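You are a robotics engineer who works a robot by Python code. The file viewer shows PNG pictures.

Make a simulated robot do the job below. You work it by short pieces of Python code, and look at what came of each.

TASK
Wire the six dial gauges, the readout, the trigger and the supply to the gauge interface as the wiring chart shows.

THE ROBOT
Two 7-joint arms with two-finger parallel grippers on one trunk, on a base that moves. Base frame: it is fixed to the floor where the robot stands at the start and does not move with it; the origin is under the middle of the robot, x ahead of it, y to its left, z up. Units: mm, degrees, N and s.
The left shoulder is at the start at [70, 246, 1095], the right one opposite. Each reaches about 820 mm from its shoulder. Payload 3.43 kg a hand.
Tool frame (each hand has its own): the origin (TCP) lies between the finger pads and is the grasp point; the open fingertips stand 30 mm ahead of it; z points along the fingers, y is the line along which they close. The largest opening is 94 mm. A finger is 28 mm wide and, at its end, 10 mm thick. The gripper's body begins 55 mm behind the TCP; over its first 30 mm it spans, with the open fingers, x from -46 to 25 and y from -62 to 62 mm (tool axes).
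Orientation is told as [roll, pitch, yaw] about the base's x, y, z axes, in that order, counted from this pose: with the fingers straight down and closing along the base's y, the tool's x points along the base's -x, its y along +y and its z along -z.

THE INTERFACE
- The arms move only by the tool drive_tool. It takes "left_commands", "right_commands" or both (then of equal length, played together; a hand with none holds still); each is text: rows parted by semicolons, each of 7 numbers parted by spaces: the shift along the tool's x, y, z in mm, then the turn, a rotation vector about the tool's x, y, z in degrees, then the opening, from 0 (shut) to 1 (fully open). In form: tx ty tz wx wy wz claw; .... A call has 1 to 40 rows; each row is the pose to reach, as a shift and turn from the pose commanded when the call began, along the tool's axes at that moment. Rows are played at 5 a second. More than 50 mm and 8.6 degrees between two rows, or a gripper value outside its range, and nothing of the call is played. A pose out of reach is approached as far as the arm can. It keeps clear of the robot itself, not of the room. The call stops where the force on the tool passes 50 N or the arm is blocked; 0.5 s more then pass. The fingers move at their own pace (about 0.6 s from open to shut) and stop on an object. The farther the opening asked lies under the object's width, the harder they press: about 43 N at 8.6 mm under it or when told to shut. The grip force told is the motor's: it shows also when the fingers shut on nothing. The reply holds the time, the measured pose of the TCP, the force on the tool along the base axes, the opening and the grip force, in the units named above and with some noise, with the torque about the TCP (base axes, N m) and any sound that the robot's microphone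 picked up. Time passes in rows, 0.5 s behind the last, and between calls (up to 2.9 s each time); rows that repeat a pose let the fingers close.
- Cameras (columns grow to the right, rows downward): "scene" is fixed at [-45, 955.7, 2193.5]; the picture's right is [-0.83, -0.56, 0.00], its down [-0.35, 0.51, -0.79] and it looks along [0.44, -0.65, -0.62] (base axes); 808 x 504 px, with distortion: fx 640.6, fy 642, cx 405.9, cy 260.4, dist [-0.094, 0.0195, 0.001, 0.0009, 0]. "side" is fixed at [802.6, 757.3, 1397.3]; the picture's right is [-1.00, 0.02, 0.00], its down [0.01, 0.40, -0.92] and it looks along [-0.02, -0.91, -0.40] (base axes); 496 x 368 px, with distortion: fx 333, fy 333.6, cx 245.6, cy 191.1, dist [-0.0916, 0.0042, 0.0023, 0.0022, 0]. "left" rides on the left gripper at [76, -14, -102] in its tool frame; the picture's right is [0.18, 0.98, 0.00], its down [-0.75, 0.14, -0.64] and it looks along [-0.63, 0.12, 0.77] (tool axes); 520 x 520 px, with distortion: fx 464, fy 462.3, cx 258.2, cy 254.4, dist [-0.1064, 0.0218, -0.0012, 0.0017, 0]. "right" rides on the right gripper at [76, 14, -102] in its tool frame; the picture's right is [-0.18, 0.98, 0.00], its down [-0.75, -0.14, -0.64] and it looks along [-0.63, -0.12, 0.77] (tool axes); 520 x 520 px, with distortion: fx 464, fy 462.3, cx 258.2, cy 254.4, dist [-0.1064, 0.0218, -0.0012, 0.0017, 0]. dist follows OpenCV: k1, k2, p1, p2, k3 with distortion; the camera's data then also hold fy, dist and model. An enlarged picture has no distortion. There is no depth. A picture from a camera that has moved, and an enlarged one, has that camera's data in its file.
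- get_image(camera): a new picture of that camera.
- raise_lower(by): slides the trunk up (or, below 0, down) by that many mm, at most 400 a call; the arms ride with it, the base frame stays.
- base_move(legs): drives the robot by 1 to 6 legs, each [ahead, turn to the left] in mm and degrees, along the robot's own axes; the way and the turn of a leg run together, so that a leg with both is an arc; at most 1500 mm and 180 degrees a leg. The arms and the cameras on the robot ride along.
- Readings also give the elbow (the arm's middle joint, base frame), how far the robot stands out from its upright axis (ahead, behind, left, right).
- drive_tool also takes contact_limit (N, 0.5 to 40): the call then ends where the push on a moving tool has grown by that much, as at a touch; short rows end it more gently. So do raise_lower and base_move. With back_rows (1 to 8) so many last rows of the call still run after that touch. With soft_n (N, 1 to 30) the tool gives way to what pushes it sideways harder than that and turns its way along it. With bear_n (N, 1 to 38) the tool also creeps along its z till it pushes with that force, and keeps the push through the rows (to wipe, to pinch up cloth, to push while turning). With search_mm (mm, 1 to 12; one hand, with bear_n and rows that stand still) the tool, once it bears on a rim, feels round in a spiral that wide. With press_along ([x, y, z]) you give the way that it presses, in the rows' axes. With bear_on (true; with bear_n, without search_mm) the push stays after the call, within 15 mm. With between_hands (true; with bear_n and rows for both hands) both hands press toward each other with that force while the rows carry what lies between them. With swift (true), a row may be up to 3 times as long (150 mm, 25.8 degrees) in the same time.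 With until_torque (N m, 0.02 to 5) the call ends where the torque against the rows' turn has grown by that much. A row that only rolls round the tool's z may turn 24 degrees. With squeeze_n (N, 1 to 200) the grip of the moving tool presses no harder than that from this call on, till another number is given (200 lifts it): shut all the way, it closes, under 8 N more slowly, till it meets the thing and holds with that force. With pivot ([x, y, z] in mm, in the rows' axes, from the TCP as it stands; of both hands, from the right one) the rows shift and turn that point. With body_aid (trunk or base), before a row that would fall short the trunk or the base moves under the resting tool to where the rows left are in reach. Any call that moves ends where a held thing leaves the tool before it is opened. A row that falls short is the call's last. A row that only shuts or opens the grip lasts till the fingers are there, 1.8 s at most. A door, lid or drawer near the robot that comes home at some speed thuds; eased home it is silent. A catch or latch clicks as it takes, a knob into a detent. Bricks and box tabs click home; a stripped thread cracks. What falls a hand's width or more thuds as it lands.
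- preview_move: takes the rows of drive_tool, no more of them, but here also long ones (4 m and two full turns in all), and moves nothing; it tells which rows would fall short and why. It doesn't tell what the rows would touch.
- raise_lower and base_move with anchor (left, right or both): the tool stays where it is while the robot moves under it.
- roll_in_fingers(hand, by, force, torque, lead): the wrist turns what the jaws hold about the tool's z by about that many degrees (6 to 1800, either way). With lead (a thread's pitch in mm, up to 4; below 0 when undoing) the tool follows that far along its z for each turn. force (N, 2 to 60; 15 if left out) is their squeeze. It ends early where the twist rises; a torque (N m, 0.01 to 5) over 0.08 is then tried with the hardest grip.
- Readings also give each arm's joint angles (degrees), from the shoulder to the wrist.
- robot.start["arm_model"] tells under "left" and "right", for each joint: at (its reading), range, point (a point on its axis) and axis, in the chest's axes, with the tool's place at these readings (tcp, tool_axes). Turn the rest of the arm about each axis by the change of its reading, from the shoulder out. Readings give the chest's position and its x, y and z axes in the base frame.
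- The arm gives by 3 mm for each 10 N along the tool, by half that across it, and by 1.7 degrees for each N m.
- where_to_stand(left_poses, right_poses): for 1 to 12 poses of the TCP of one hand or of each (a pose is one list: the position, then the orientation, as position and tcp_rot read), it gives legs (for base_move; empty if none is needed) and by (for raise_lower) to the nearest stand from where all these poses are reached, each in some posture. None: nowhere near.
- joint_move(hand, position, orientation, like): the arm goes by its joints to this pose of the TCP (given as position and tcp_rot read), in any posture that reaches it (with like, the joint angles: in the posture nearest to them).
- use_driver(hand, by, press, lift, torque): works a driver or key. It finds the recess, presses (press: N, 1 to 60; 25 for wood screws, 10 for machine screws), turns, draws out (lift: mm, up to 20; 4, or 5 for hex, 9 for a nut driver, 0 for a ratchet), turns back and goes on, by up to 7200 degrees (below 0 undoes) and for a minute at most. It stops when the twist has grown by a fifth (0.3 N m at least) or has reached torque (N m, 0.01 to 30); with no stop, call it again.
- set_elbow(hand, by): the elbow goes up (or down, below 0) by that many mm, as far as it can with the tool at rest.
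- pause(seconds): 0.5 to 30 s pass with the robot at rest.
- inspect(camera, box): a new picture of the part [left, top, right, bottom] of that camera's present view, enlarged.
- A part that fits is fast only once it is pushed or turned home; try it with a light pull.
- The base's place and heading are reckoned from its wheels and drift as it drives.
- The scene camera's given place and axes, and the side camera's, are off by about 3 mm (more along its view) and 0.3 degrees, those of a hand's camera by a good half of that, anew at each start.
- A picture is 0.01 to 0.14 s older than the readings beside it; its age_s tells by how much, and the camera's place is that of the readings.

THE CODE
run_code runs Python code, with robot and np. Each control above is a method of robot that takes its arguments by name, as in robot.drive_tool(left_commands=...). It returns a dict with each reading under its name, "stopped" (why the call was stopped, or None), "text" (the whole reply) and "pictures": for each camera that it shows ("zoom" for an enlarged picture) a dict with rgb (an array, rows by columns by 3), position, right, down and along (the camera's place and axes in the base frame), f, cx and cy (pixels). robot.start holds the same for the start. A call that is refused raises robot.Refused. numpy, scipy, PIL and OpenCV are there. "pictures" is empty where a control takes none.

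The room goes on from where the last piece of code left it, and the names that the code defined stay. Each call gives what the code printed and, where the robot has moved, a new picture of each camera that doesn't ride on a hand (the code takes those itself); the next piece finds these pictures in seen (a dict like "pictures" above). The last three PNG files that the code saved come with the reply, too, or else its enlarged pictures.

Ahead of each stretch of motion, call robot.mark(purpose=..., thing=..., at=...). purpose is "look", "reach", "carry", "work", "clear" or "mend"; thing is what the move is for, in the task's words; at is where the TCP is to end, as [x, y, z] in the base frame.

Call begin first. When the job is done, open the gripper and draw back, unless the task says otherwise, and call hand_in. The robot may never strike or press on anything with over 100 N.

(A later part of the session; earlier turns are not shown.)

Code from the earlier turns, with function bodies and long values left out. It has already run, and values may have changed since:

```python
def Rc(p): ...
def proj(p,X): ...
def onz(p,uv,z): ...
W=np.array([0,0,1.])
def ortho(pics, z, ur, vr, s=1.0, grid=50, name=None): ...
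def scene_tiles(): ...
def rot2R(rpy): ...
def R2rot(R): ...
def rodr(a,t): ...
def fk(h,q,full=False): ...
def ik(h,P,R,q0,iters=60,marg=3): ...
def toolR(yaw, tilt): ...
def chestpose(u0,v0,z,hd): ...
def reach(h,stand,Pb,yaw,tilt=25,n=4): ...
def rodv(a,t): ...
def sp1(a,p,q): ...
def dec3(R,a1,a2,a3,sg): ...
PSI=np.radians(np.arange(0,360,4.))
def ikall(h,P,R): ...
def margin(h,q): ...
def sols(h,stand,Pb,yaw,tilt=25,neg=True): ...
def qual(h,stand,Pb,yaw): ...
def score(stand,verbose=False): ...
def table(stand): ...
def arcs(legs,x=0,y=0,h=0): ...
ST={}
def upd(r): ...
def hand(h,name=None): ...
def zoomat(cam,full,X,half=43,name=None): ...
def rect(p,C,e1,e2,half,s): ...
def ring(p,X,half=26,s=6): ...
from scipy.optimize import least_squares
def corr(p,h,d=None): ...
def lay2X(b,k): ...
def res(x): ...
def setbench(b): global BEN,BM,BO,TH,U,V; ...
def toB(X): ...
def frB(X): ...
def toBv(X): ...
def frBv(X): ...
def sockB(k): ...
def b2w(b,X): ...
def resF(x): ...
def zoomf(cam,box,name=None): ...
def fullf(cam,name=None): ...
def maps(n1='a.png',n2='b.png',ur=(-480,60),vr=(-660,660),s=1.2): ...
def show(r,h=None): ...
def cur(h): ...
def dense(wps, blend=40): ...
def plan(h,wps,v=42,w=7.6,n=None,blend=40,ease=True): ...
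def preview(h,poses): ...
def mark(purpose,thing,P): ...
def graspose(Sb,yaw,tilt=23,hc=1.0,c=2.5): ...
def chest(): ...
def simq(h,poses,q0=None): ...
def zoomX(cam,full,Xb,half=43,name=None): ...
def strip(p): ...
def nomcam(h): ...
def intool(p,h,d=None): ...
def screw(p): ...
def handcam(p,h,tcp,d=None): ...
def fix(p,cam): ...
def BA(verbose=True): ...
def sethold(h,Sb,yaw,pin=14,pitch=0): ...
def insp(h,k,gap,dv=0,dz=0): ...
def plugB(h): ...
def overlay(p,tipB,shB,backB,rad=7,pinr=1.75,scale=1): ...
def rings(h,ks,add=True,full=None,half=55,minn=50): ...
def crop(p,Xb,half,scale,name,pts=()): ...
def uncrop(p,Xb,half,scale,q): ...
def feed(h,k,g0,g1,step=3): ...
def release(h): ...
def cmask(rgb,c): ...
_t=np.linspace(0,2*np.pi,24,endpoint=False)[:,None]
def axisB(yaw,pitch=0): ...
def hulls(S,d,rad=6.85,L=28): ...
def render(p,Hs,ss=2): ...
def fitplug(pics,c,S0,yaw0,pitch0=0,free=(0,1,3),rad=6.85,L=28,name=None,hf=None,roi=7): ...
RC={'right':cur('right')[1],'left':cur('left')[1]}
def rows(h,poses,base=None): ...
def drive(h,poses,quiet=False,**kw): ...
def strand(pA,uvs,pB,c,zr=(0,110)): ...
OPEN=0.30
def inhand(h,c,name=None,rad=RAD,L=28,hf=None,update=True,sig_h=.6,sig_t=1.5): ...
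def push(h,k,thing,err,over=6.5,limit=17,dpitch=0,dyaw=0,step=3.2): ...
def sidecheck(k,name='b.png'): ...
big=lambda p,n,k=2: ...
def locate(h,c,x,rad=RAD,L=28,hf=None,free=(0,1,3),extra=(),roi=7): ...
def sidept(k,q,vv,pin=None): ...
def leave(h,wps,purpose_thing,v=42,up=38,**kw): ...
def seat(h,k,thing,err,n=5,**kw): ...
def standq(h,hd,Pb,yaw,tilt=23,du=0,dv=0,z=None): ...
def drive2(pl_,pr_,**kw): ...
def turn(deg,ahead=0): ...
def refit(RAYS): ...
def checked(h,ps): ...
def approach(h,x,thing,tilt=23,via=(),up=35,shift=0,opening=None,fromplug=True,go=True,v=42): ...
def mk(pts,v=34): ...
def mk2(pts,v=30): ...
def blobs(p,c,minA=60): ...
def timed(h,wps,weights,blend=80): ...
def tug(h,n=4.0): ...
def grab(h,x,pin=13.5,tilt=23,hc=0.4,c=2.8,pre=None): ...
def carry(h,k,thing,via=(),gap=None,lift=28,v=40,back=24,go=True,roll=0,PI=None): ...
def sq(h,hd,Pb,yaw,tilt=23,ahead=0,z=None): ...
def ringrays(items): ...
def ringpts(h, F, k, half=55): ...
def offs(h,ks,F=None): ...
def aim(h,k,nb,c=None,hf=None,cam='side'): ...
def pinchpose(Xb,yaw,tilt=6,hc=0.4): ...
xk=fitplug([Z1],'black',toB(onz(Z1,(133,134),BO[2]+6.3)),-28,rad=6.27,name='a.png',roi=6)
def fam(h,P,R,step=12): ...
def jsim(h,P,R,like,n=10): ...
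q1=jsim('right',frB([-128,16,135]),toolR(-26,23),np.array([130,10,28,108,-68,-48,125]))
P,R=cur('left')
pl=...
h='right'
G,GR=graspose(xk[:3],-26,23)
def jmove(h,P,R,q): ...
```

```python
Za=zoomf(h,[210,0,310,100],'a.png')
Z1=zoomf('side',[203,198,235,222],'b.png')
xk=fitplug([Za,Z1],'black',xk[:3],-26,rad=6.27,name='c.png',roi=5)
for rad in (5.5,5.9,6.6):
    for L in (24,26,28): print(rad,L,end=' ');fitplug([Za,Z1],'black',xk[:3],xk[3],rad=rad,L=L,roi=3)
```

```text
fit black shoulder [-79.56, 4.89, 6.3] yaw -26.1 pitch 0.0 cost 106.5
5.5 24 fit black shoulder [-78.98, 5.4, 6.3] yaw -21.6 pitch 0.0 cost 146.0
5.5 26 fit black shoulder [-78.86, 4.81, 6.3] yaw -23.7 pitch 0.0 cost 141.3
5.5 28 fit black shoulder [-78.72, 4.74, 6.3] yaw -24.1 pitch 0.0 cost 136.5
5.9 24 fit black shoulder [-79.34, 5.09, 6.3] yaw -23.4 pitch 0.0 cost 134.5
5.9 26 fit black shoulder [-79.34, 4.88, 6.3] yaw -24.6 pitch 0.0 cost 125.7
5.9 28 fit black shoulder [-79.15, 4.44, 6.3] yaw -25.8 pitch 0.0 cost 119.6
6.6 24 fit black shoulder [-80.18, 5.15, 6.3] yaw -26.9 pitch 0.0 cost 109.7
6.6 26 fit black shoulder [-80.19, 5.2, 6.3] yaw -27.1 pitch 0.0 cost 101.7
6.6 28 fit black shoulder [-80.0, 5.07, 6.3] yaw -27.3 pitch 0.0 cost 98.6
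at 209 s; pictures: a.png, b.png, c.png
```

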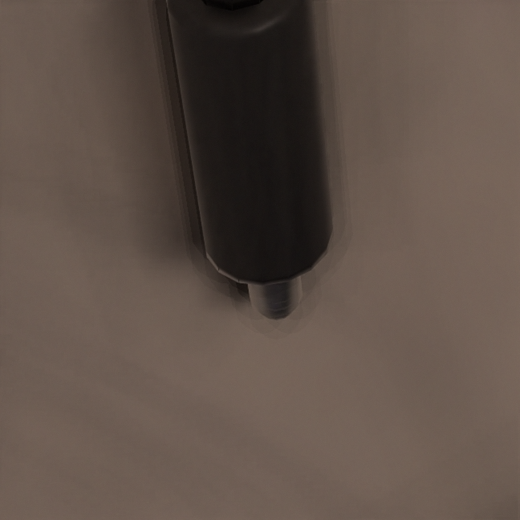

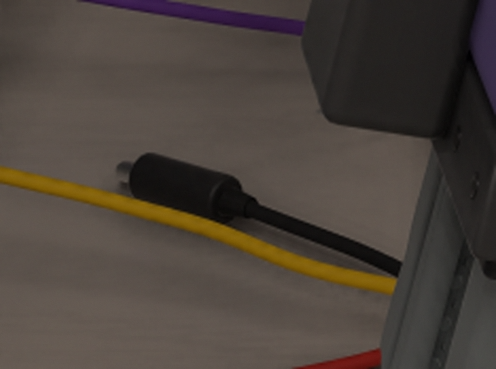

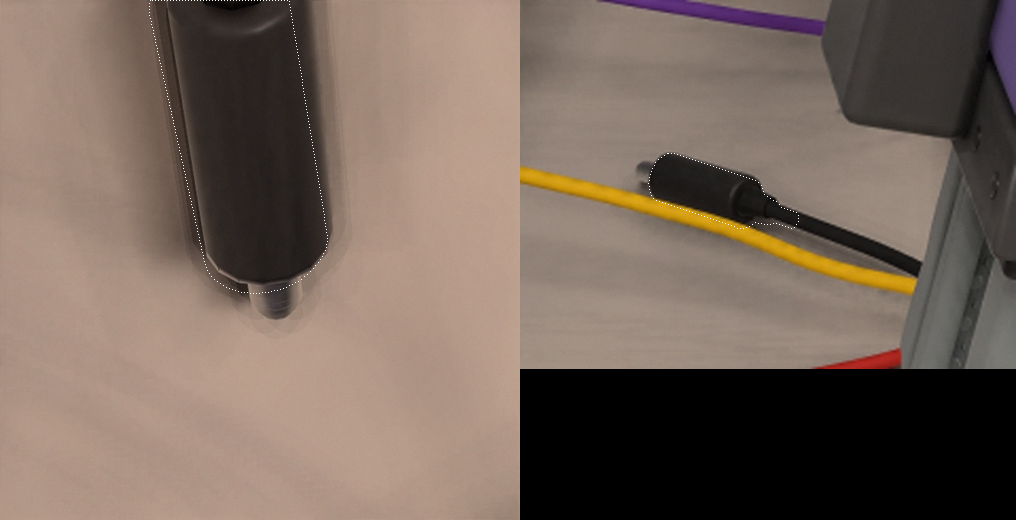

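```python
xk=np.array([-80,4.5,6.3,-26,0.])
G,GR=graspose(xk[:3],xk[3],23)
ps=plan(h,[(G+W*32,GR,.27)],v=30);checked(h,ps);r=drive(h,ps)
F=fullf(h,'a.png');Za=zoomX(h,F,xk[:3]-axisB(xk[3])*12,80)
big(Za,'b.png')
```

```text
5 every row is in reach
sim: unreachable [] maxstep 4 minmargin 28 qend [129.   5.  28. 104. -66. -49. 128.] elbow [-294. -133.  495.]
t=210.1 stop=None
 right: B[-104.6   15.8   65.3] rpyB[ -0.2 -23.3 -25.9] F_B[0.2 0.9 0.2] w=26.2 g=0.1 q=[131   1  25 104 -62 -44 126] el[-300 -117  501]
  >> right joints allow a turn about the tool's z of: [60.0, -310.0]
at 210 s; pictures: scene, side, a.png, b.png
```

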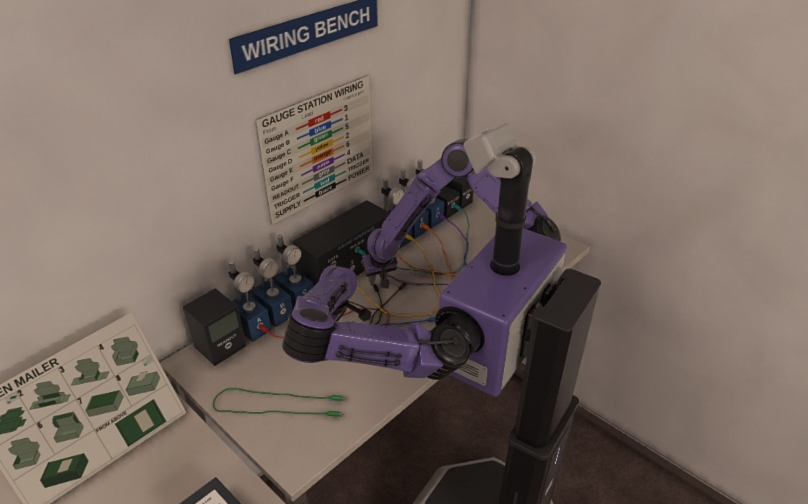

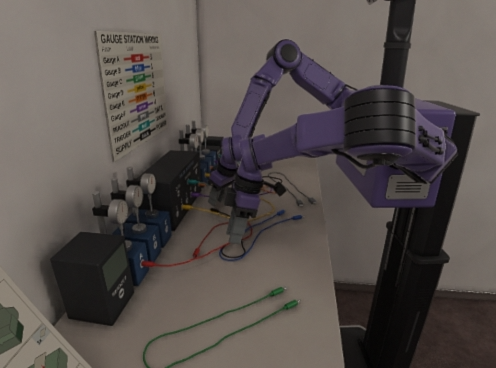

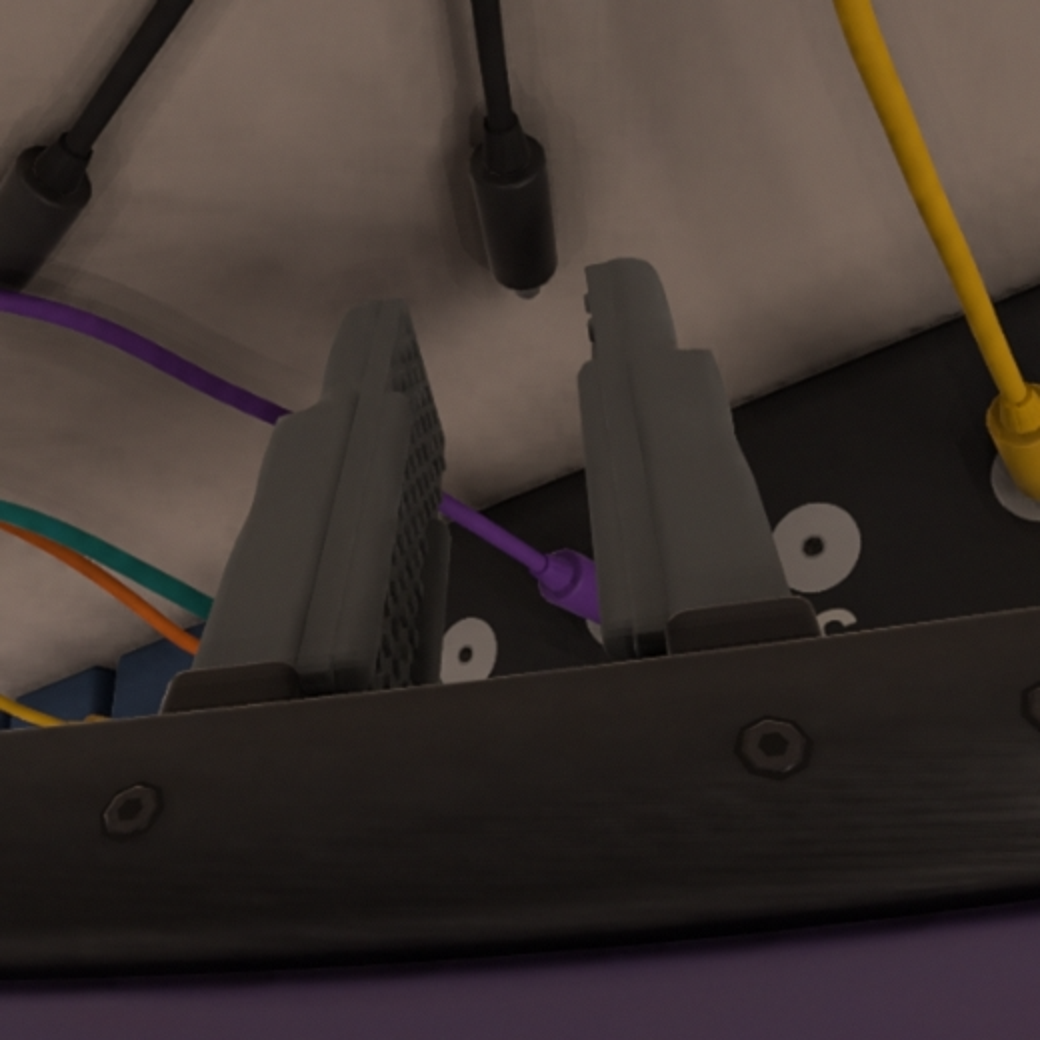

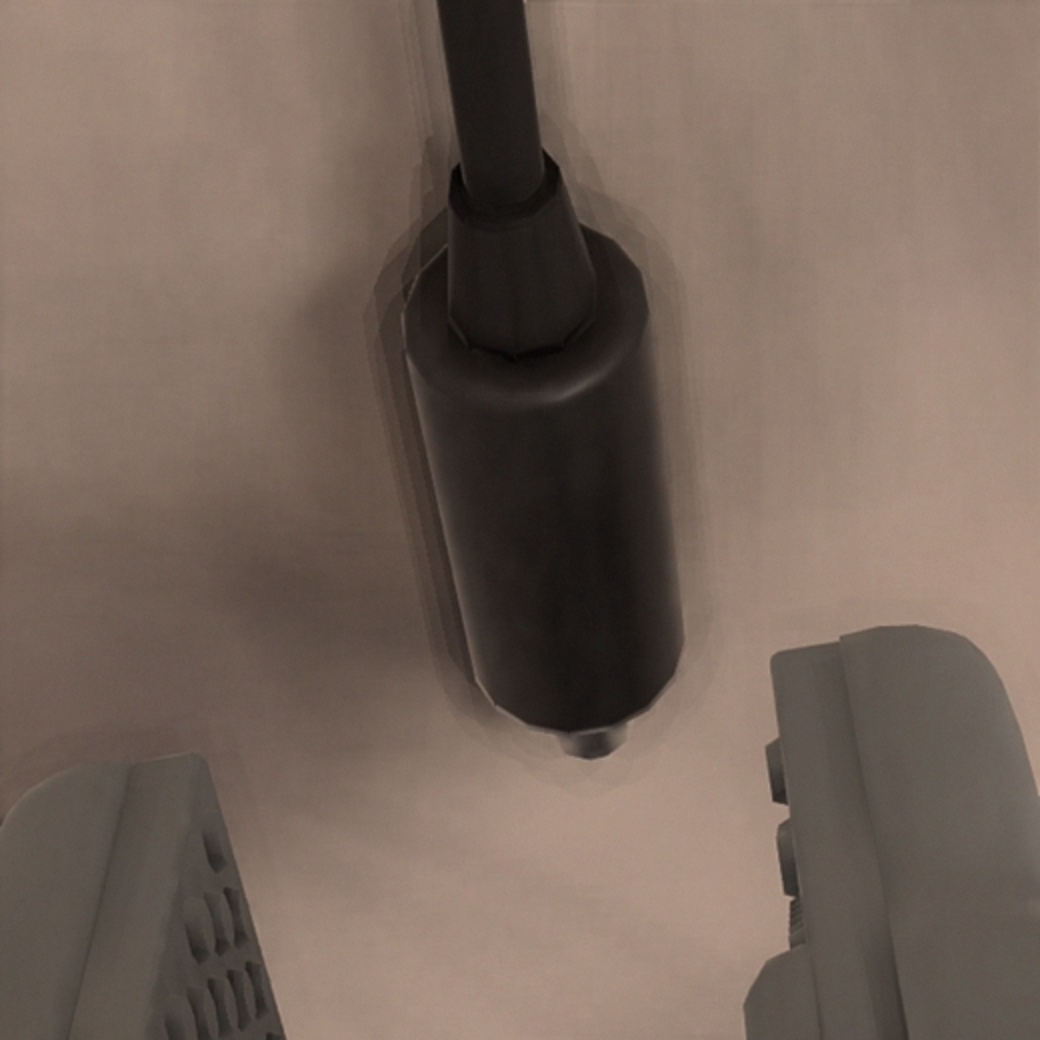

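```python
from scipy.spatial import ConvexHull
def sdist(p,X,pts):
    uv=proj(p,frB(X));e=ConvexHull(uv).equations;return (np.array(pts,float)@e[:,:2].T+e[:,2]).max(1)
def fitpts(obs,x0,hf,free=(0,1,3),extra=()):
    # obs: list of (pic, hull index, pts); x0: u,v,z,yaw,pitch,+shape parameters
    x0=np.array(x0,float);free=list(free)
    def f(y):
        x=x0.copy();x[free]=y;H=hf(x);return np.concatenate([sdist(p,H[i],pts)/(p['f']/np.linalg.norm(frB(x[:3])-p['position'])) for p,i,pts in obs])
    s=least_squares(f,x0[free],diff_step=1e-4,loss='soft_l1',f_scale=.2);x0[free]=s.x;print('fit',x0.round(2).tolist(),'res',np.abs(s.fun).mean().round(2),np.abs(s.fun).max().round(2));return x0
def hround(x):
    S=x[:3];d=axisB(x[3],x[4]);rad,L,pin,pr=x[5:9];H=hulls(S,d,rad,L)
    e1=np.cross(d,[0,0,1]);e1/=np.linalg.norm(e1);e2=np.cross(d,e1);c=np.cos(_t)*e1+np.sin(_t)*e2
    return [H[0],np.vstack([S+pr*c,S+d*(pin-.4)+pr*c,S+d*pin+(pr-.4)*c])]
body=np.array([(403,320),(412,380),(430,470),(455,590),(473,675),(648,305),(657,400),(668,500),(684,635),(497,707),(530,725),(575,730),(625,720),(660,692),(678,668),(640,268),(615,240),(415,280),(440,254)])/2-.25
pinp=np.array([(563,745),(590,758),(615,752),(626,737)])/2-.25
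x9=fitpts([(Za,0,body),(Za,1,pinp)],[-80,4.5,6.3,-26,0,6.27,28,9,2.6],hround,free=(0,1,3,5,6,7,8))
x9=fitpts([(Za,0,body),(Za,1,pinp)],[-80,4.5,6.3,-26,0,6.27,28,9,2.6],hround,free=(0,1,3,4,7))
x9=fitpts([(Za,0,body),(Za,1,pinp)],[-80,4.5,6.3,-26,0,6.27,28,9,2.6],hround,free=(0,1,3,7))
for uv in [(117,172)]: print('side pin tip',toB(onz(Z1,uv,BO[2]+6.3)))
```

```text
fit [-80.45, 6.44, 6.3, -28.79, 0.0, 6.47, 27.12, 7.62, 2.1] res 0.07 0.14
fit [-80.32, 6.37, 6.3, -28.94, -1.34, 6.27, 28.0, 6.8, 2.6] res 0.13 0.31
fit [-80.09, 6.24, 6.3, -28.92, 0.0, 6.27, 28.0, 6.4, 2.6] res 0.14 0.33
side pin tip [-72.5   3.7   6.3]
at 210 s; pictures: none, as the robot has not moved
```

```python
xk=np.array([-80.3,6.4,6.3,-28.8,0.])
r=grab(h,xk,pin=8)
F=fullf(h,'a.png')
ps=carry(h,'POWER','black plug to POWER',via=[(-138,18,105,-26),(-135,-45,158,-14)],back=20,go=False)
for p in ps: print(toB(p[0]).round())
```

```text
down: err [-1.4  1.   0.7] Fz 0.0
t=212.1 stop=None
 right: B[-104.6   20.3   33.6] rpyB[  0.3 -23.1 -28.9] F_B[ 0.5 -0.6 -0.7] w=11.6 g=43.3 q=[126  -2  23 101 -64 -42 130] el[-294  -98  480]
  >> right joints allow a turn about the tool's z of: [50.0, -310.0]
target [-104.3   19.6   33.5]
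in hand: shoulder [-15.   -0.7  36.1] axis tilt 23.1 yaw off -0.0
9 every row is in reach
sim: unreachable [] maxstep 11 minmargin 23 qend [138.  36.  24. 107. -71. -47.  78.] elbow [-326. -289.  494.]
[-105.   20.   49.]
[-117.   19.   78.]
[-135.   11.  107.]
[-137.  -13.  131.]
[-128.  -42.  149.]
[-105.  -68.  149.]
[-79. -90. 140.]
[ -56. -100.  134.]
[ -46. -100.  132.]
at 212 s; pictures: scene, side, a.png
```

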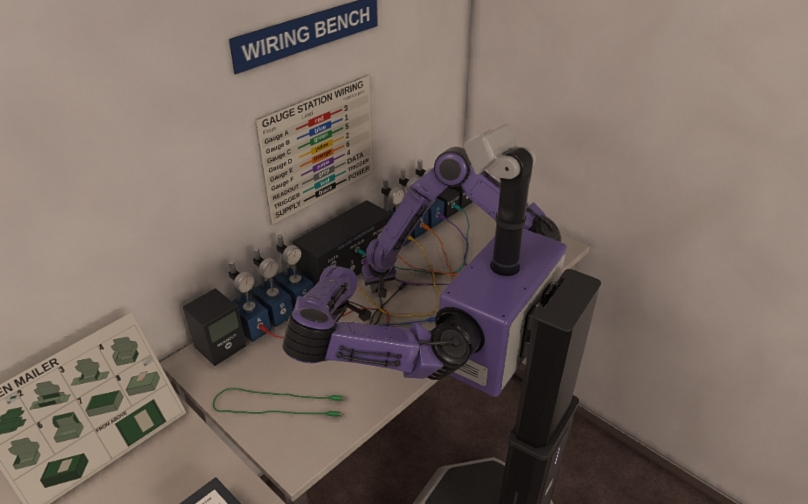

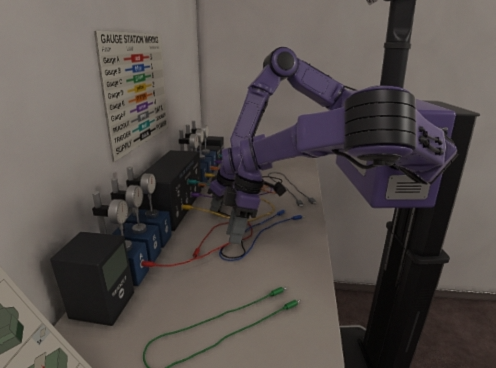

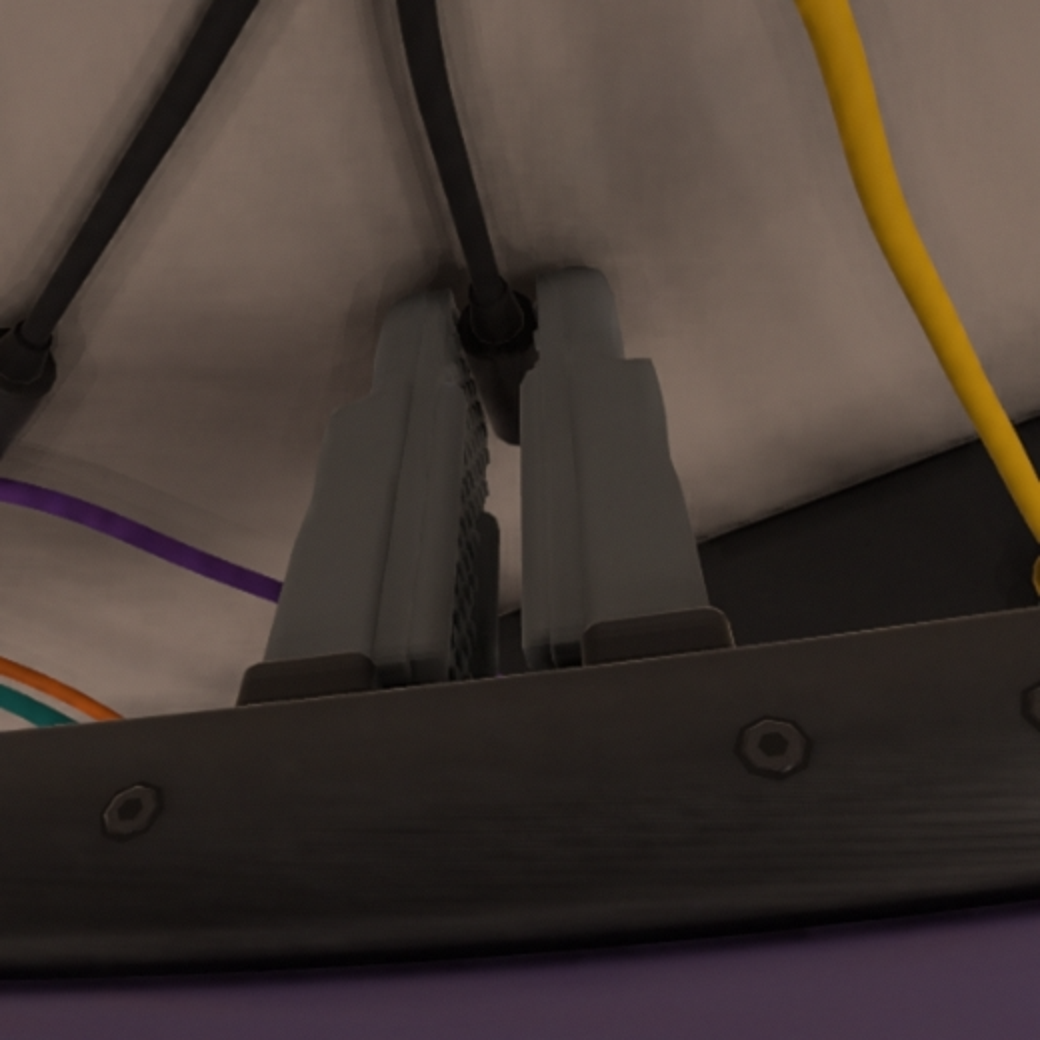

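```python
r=carry(h,'POWER','black plug to POWER',via=[(-138,18,105,-26),(-135,-45,158,-14)],back=20,v=34)
err=aim(h,'POWER',['5'],None,cam='side')
Zc=zoomX('scene',fullf('scene'),sockB('POWER')+[-22,0,0],67,'c.png')
```

```text
10 every row is in reach
sim: unreachable [] maxstep 9 minmargin 20 qend [139.  33.  21. 107. -68. -44.  77.] elbow [-327. -277.  504.]
t=214.6 stop=None
 right: B[ -46.6 -101.4  133.8] rpyB[  0.1 -22.9  -0.2] F_B[ 0.8  1.1 -0.9] w=11.6 g=42.6 q=[139  33  22 107 -68 -45  77] el[-328 -281  501]
  >> right joints allow a turn about the tool's z of: [190.0, -250.0]
target [ -46.  -100.   132.3] plug (array([ -10.7, -101.4,  106.4]), array([ -18.7, -101.4,  106.4]), array([ -46.7, -101.3,  106.5]))
 offset [-1.21, 0.18, 0.32] {'5': (120, 120), 'POWER': (21, 21)}
tip - hole by hand camera [-9.5 -1.6  1.1]
px per mm: up [ -0.6 -10.7] left [-3.1  3.9]
at 215 s; pictures: scene, side, a.png, b.png, c.png
```

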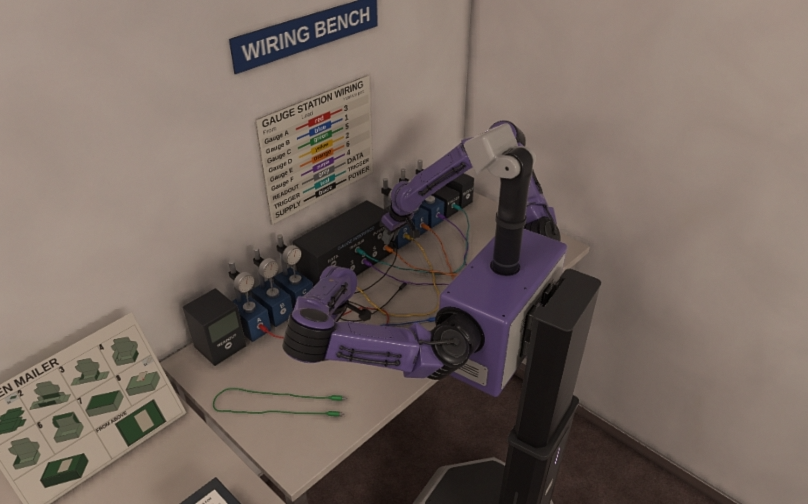

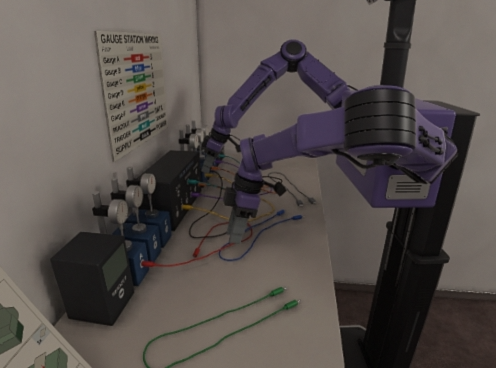

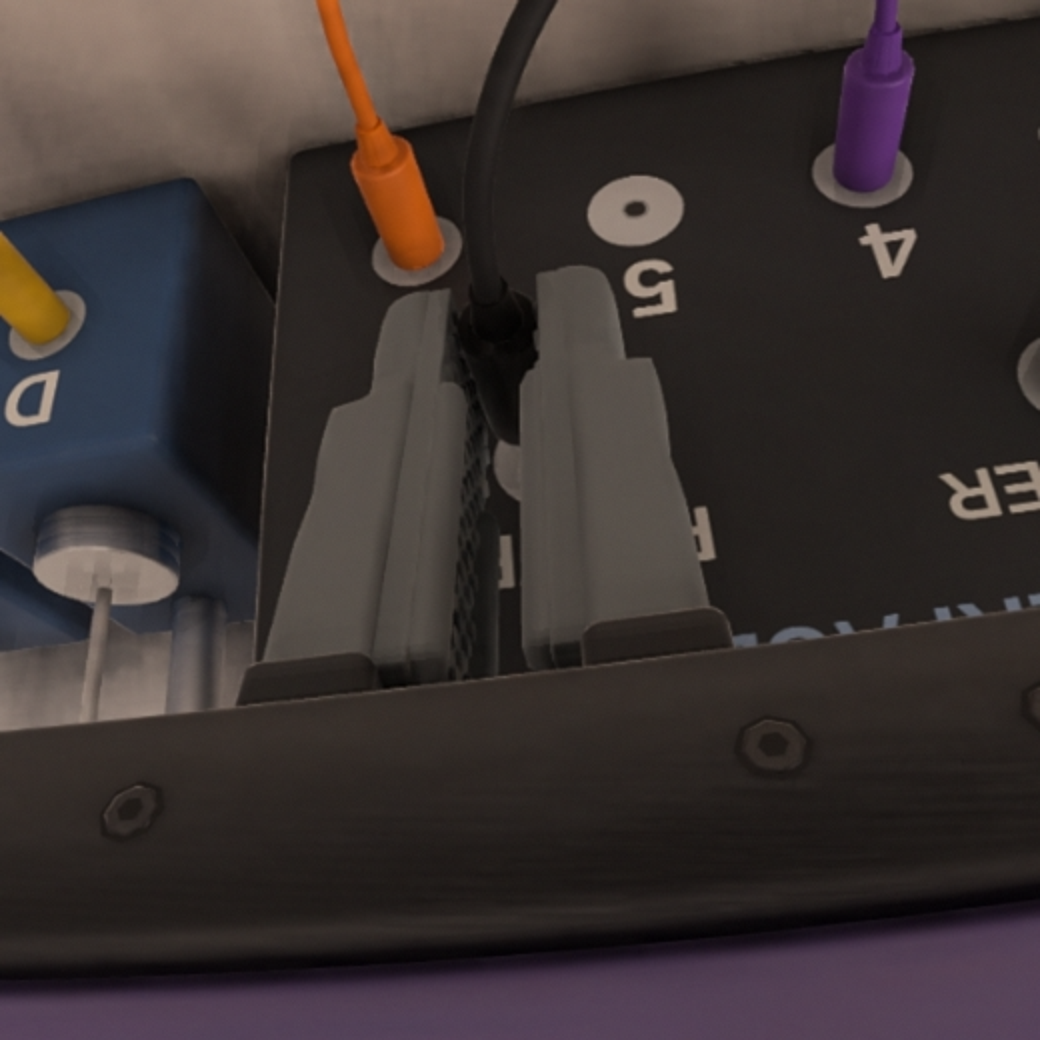

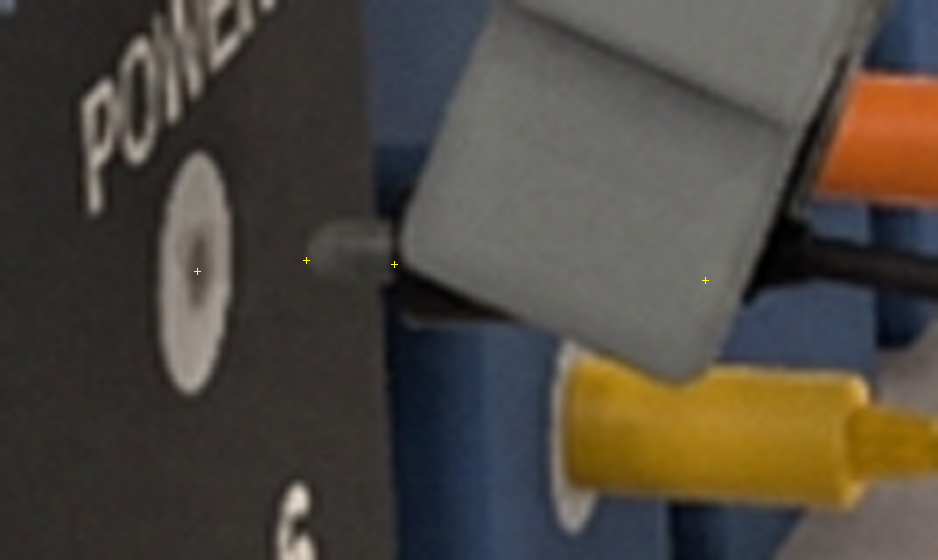

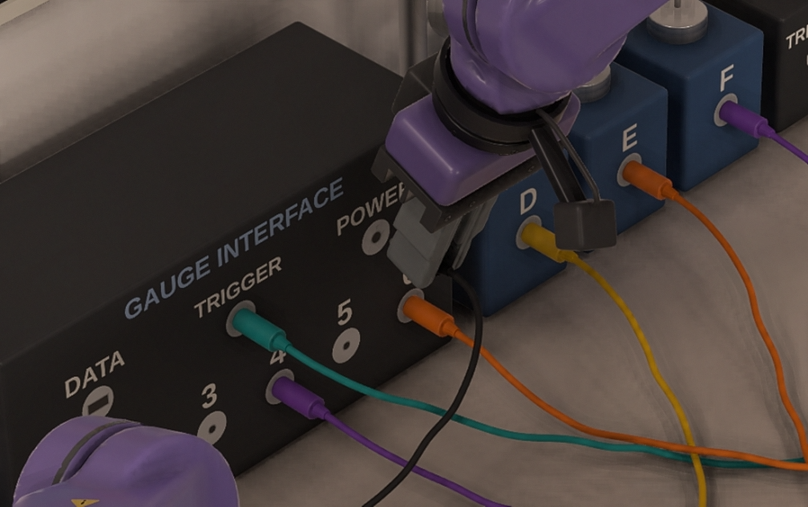

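```python
r=seat(h,'POWER','black plug into POWER',[-9.5,-1.6,2.35],n=5)
F=fullf(h,'a.png')
```

```text
t=217.0 stop=None
 right: B[ -25.9 -100.7  132.3] rpyB[  0.1 -22.5   0. ] F_B[-10.2  -1.1  -0.8] w=11.6 g=42.9 q=[135  32  24 101 -65 -45  72] el[-317 -274  493]
  >> right joints allow a turn about the tool's z of: [190.0, -250.0]
  >> heard: snap
moved [20.7  0.7 -1.5] wanted [17.5  1.6 -2.4] plug [   1.8 -100.7  104.7]
t=217.9 stop=None
 right: B[ -26.3 -100.7  131.8] rpyB[  0.1 -23.5  -0.1] F_B[ 5.3 -2.6  1.1] w=11.6 g=43.0 q=[136  33  23 103 -68 -44  75] el[-322 -277  495]
  >> right joints allow a turn about the tool's z of: [190.0, -250.0]
pull moved [-0.4  0.  -0.5]
at 218 s; pictures: scene, side, b.png, a.png
```

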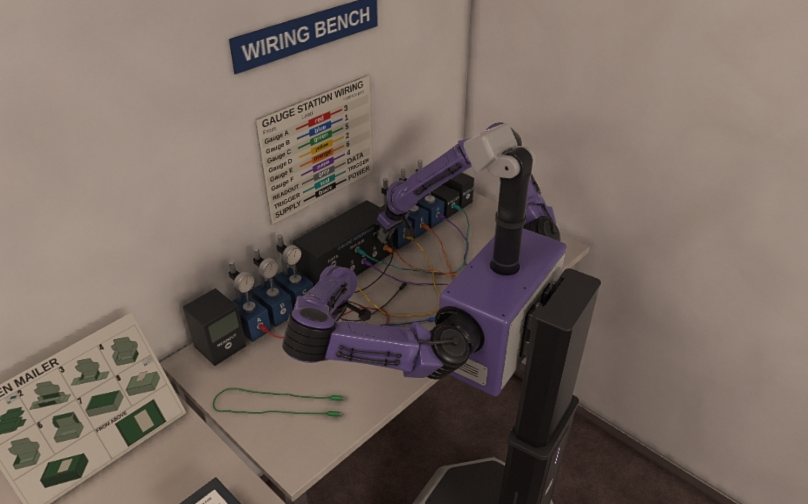

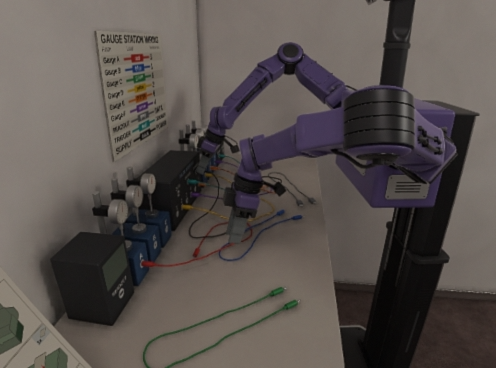

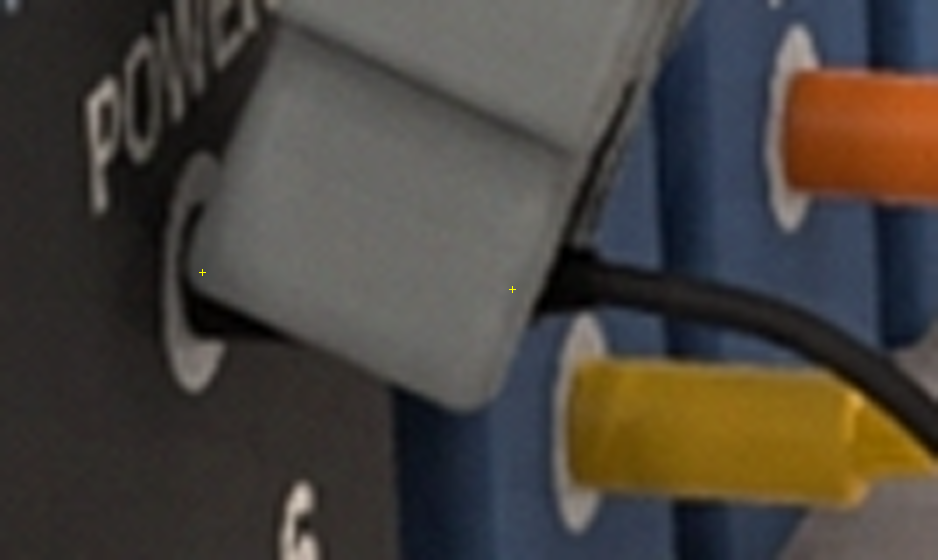

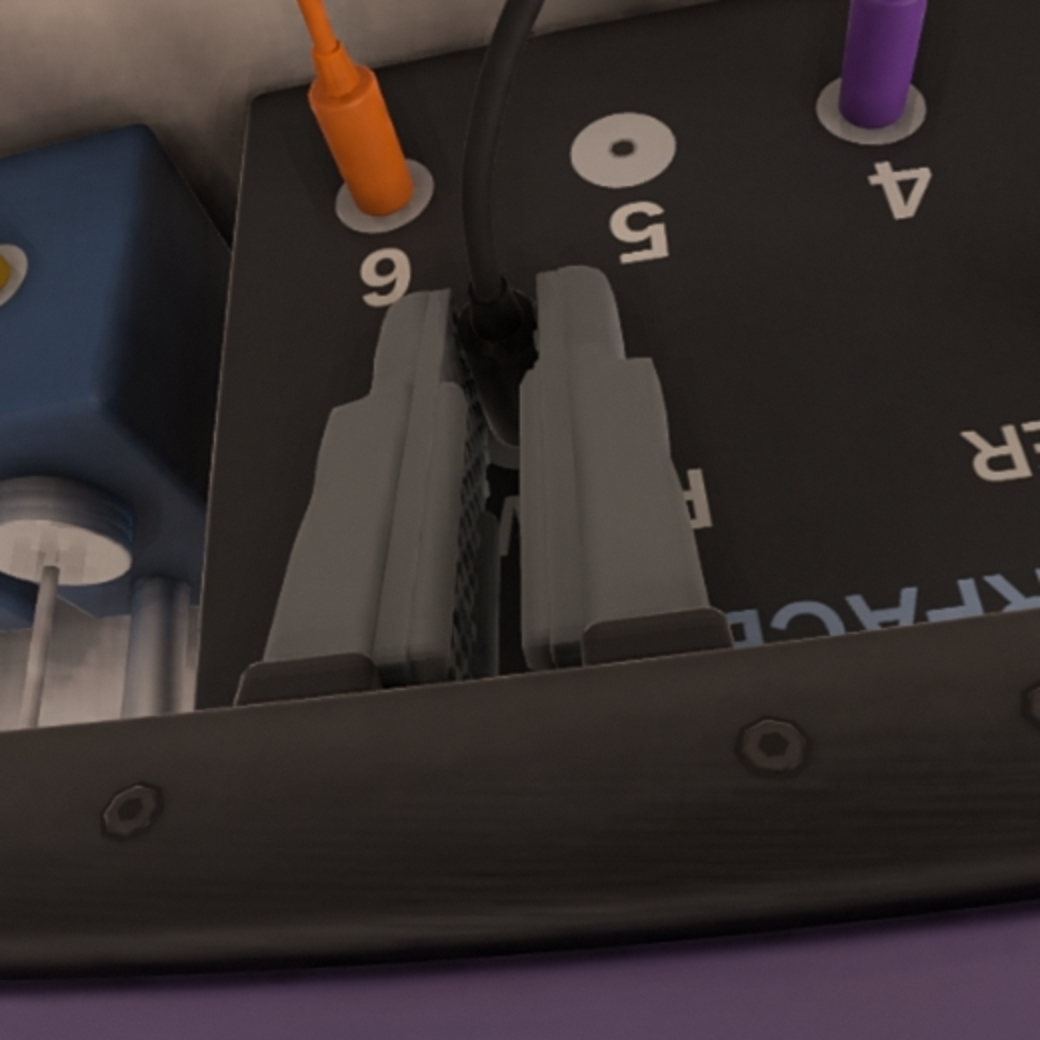

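```python
Zc=zoomf('scene',[335,245,465,335],'a.png')
Zs=zoomf('side',[185,165,275,232],'b.png')
maps('c.png',None,ur=(-400,40),vr=(-400,400),s=1.6)
```

```text
at 218 s; pictures: a.png, b.png, c.png
```

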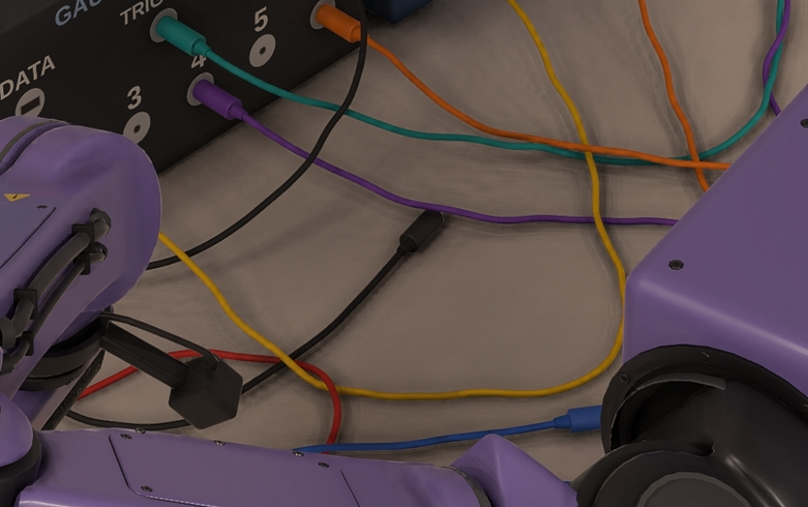

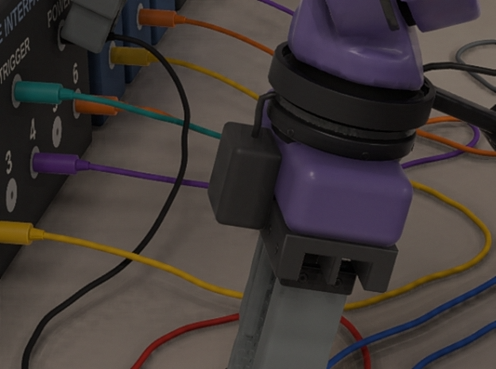

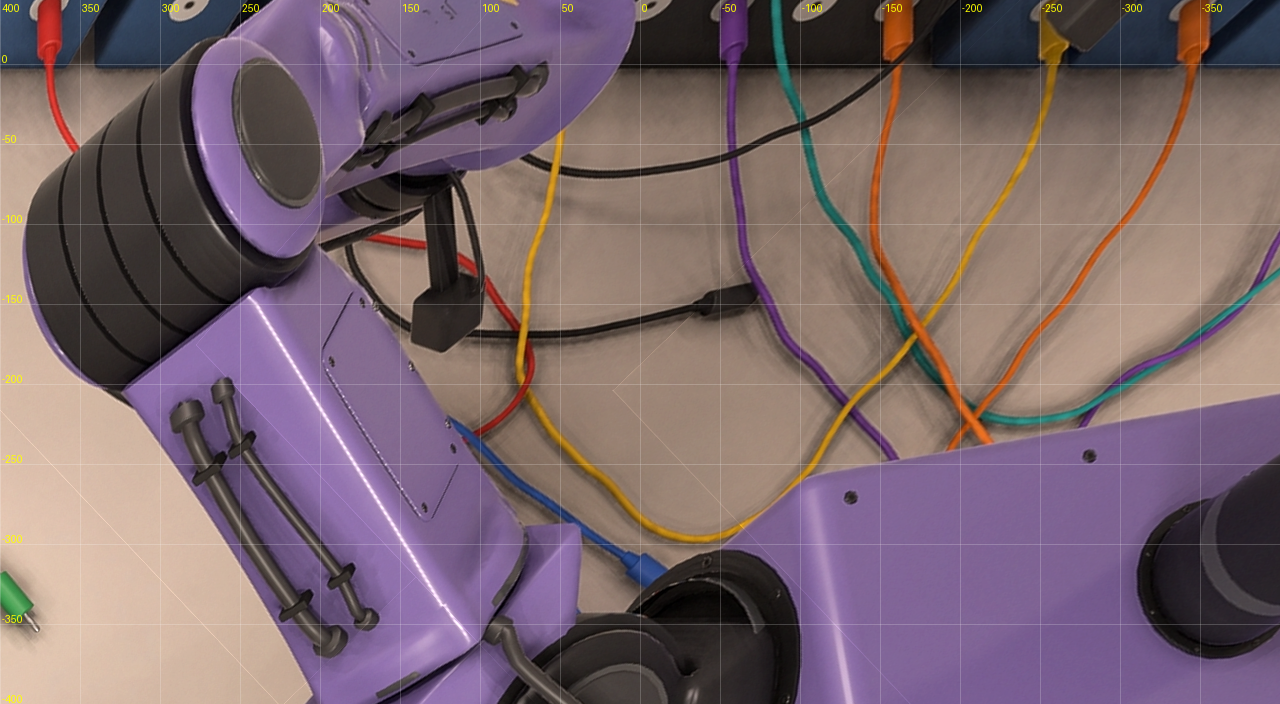

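```python
xk=fitplug([Zc],'black',[-144,-66,6.3],-76,rad=6.4,name='c.png',roi=5)
x2=xk.copy();x2[3]=max(xk[3],-76)
ps=approach(h,x2,'black plug for SUPPLY',via=[(-125,-70,165,-35)],shift=-14,opening=.26,go=False)
for p in ps: print(toB(p[0]).round())
```

```text
fit black shoulder [-146.97, -68.8, 6.3] yaw -80.5 pitch 0.0 cost 30.0
15 every row is in reach
sim: unreachable [] maxstep 11 minmargin 16 qend [135.  -6.  19. 106. -31. -54. 156.] elbow [-322.  -85.  517.]
[ -24. -102.  132.]
[ -24. -102.  132.]
[ -32. -102.  148.]
[-50. -99. 166.]
[-65. -93. 167.]
[-82. -87. 166.]
[-98. -80. 165.]
[-112.  -73.  159.]
[-123.  -66.  150.]
[-131.  -60.  138.]
[-137.  -53.  122.]
[-143.  -45.  105.]
[-148.  -38.   88.]
[-153.  -32.   75.]
[-154.  -30.   70.]
at 218 s; pictures: scene, side, c.png
```

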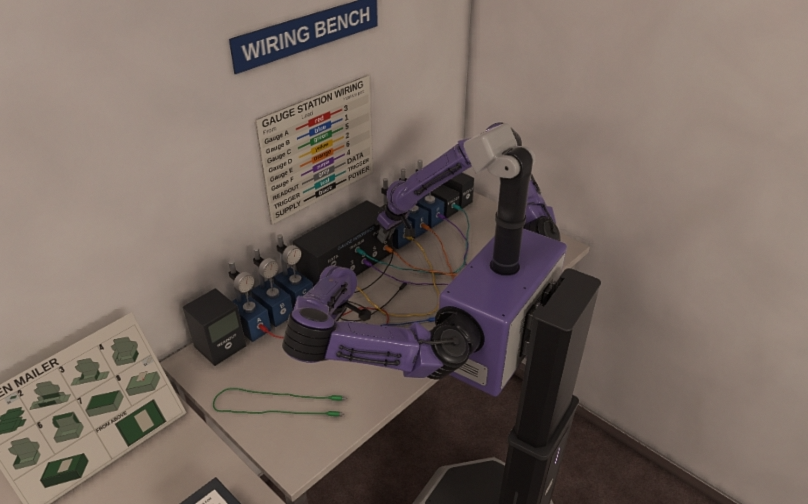

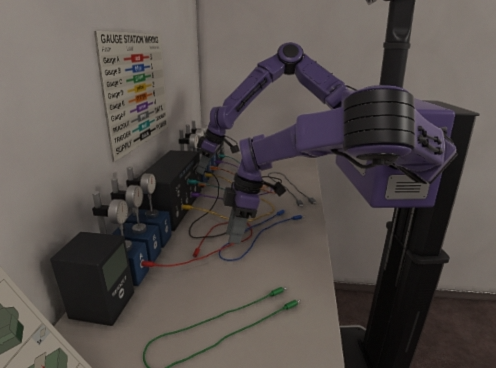

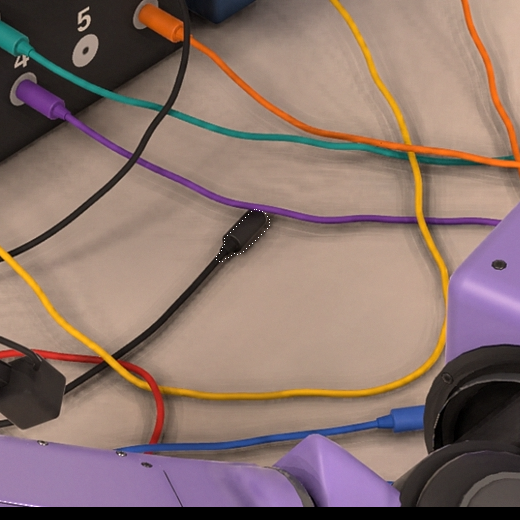

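```python
x2[3]=-78
r=approach(h,x2,'black plug for SUPPLY',via=[(-128,-70,165,-36)],shift=-14,opening=.26)
F=fullf(h,'a.png');Za=zoomX(h,F,xk[:3]-axisB(xk[3])*12,80);big(Za,'b.png')
```

```text
15 every row is in reach
sim: unreachable [] maxstep 11 minmargin 12 qend [134.  -3.  21. 105. -33. -57. 160.] elbow [-314.  -98.  513.]
t=221.3 stop=None
 right: B[-156.2  -28.7   69.2] rpyB[  0.  -23.2 -77.8] F_B[ 1.   0.5 -0.2] w=24.6 g=0.1 q=[135  -7  19 105 -30 -55 157] el[-322  -85  515]
  >> right joints allow a turn about the tool's z of: [20.0, -360.0]
target [-155.5  -28.6   69.1]
at 221 s; pictures: scene, side, a.png, b.png
```

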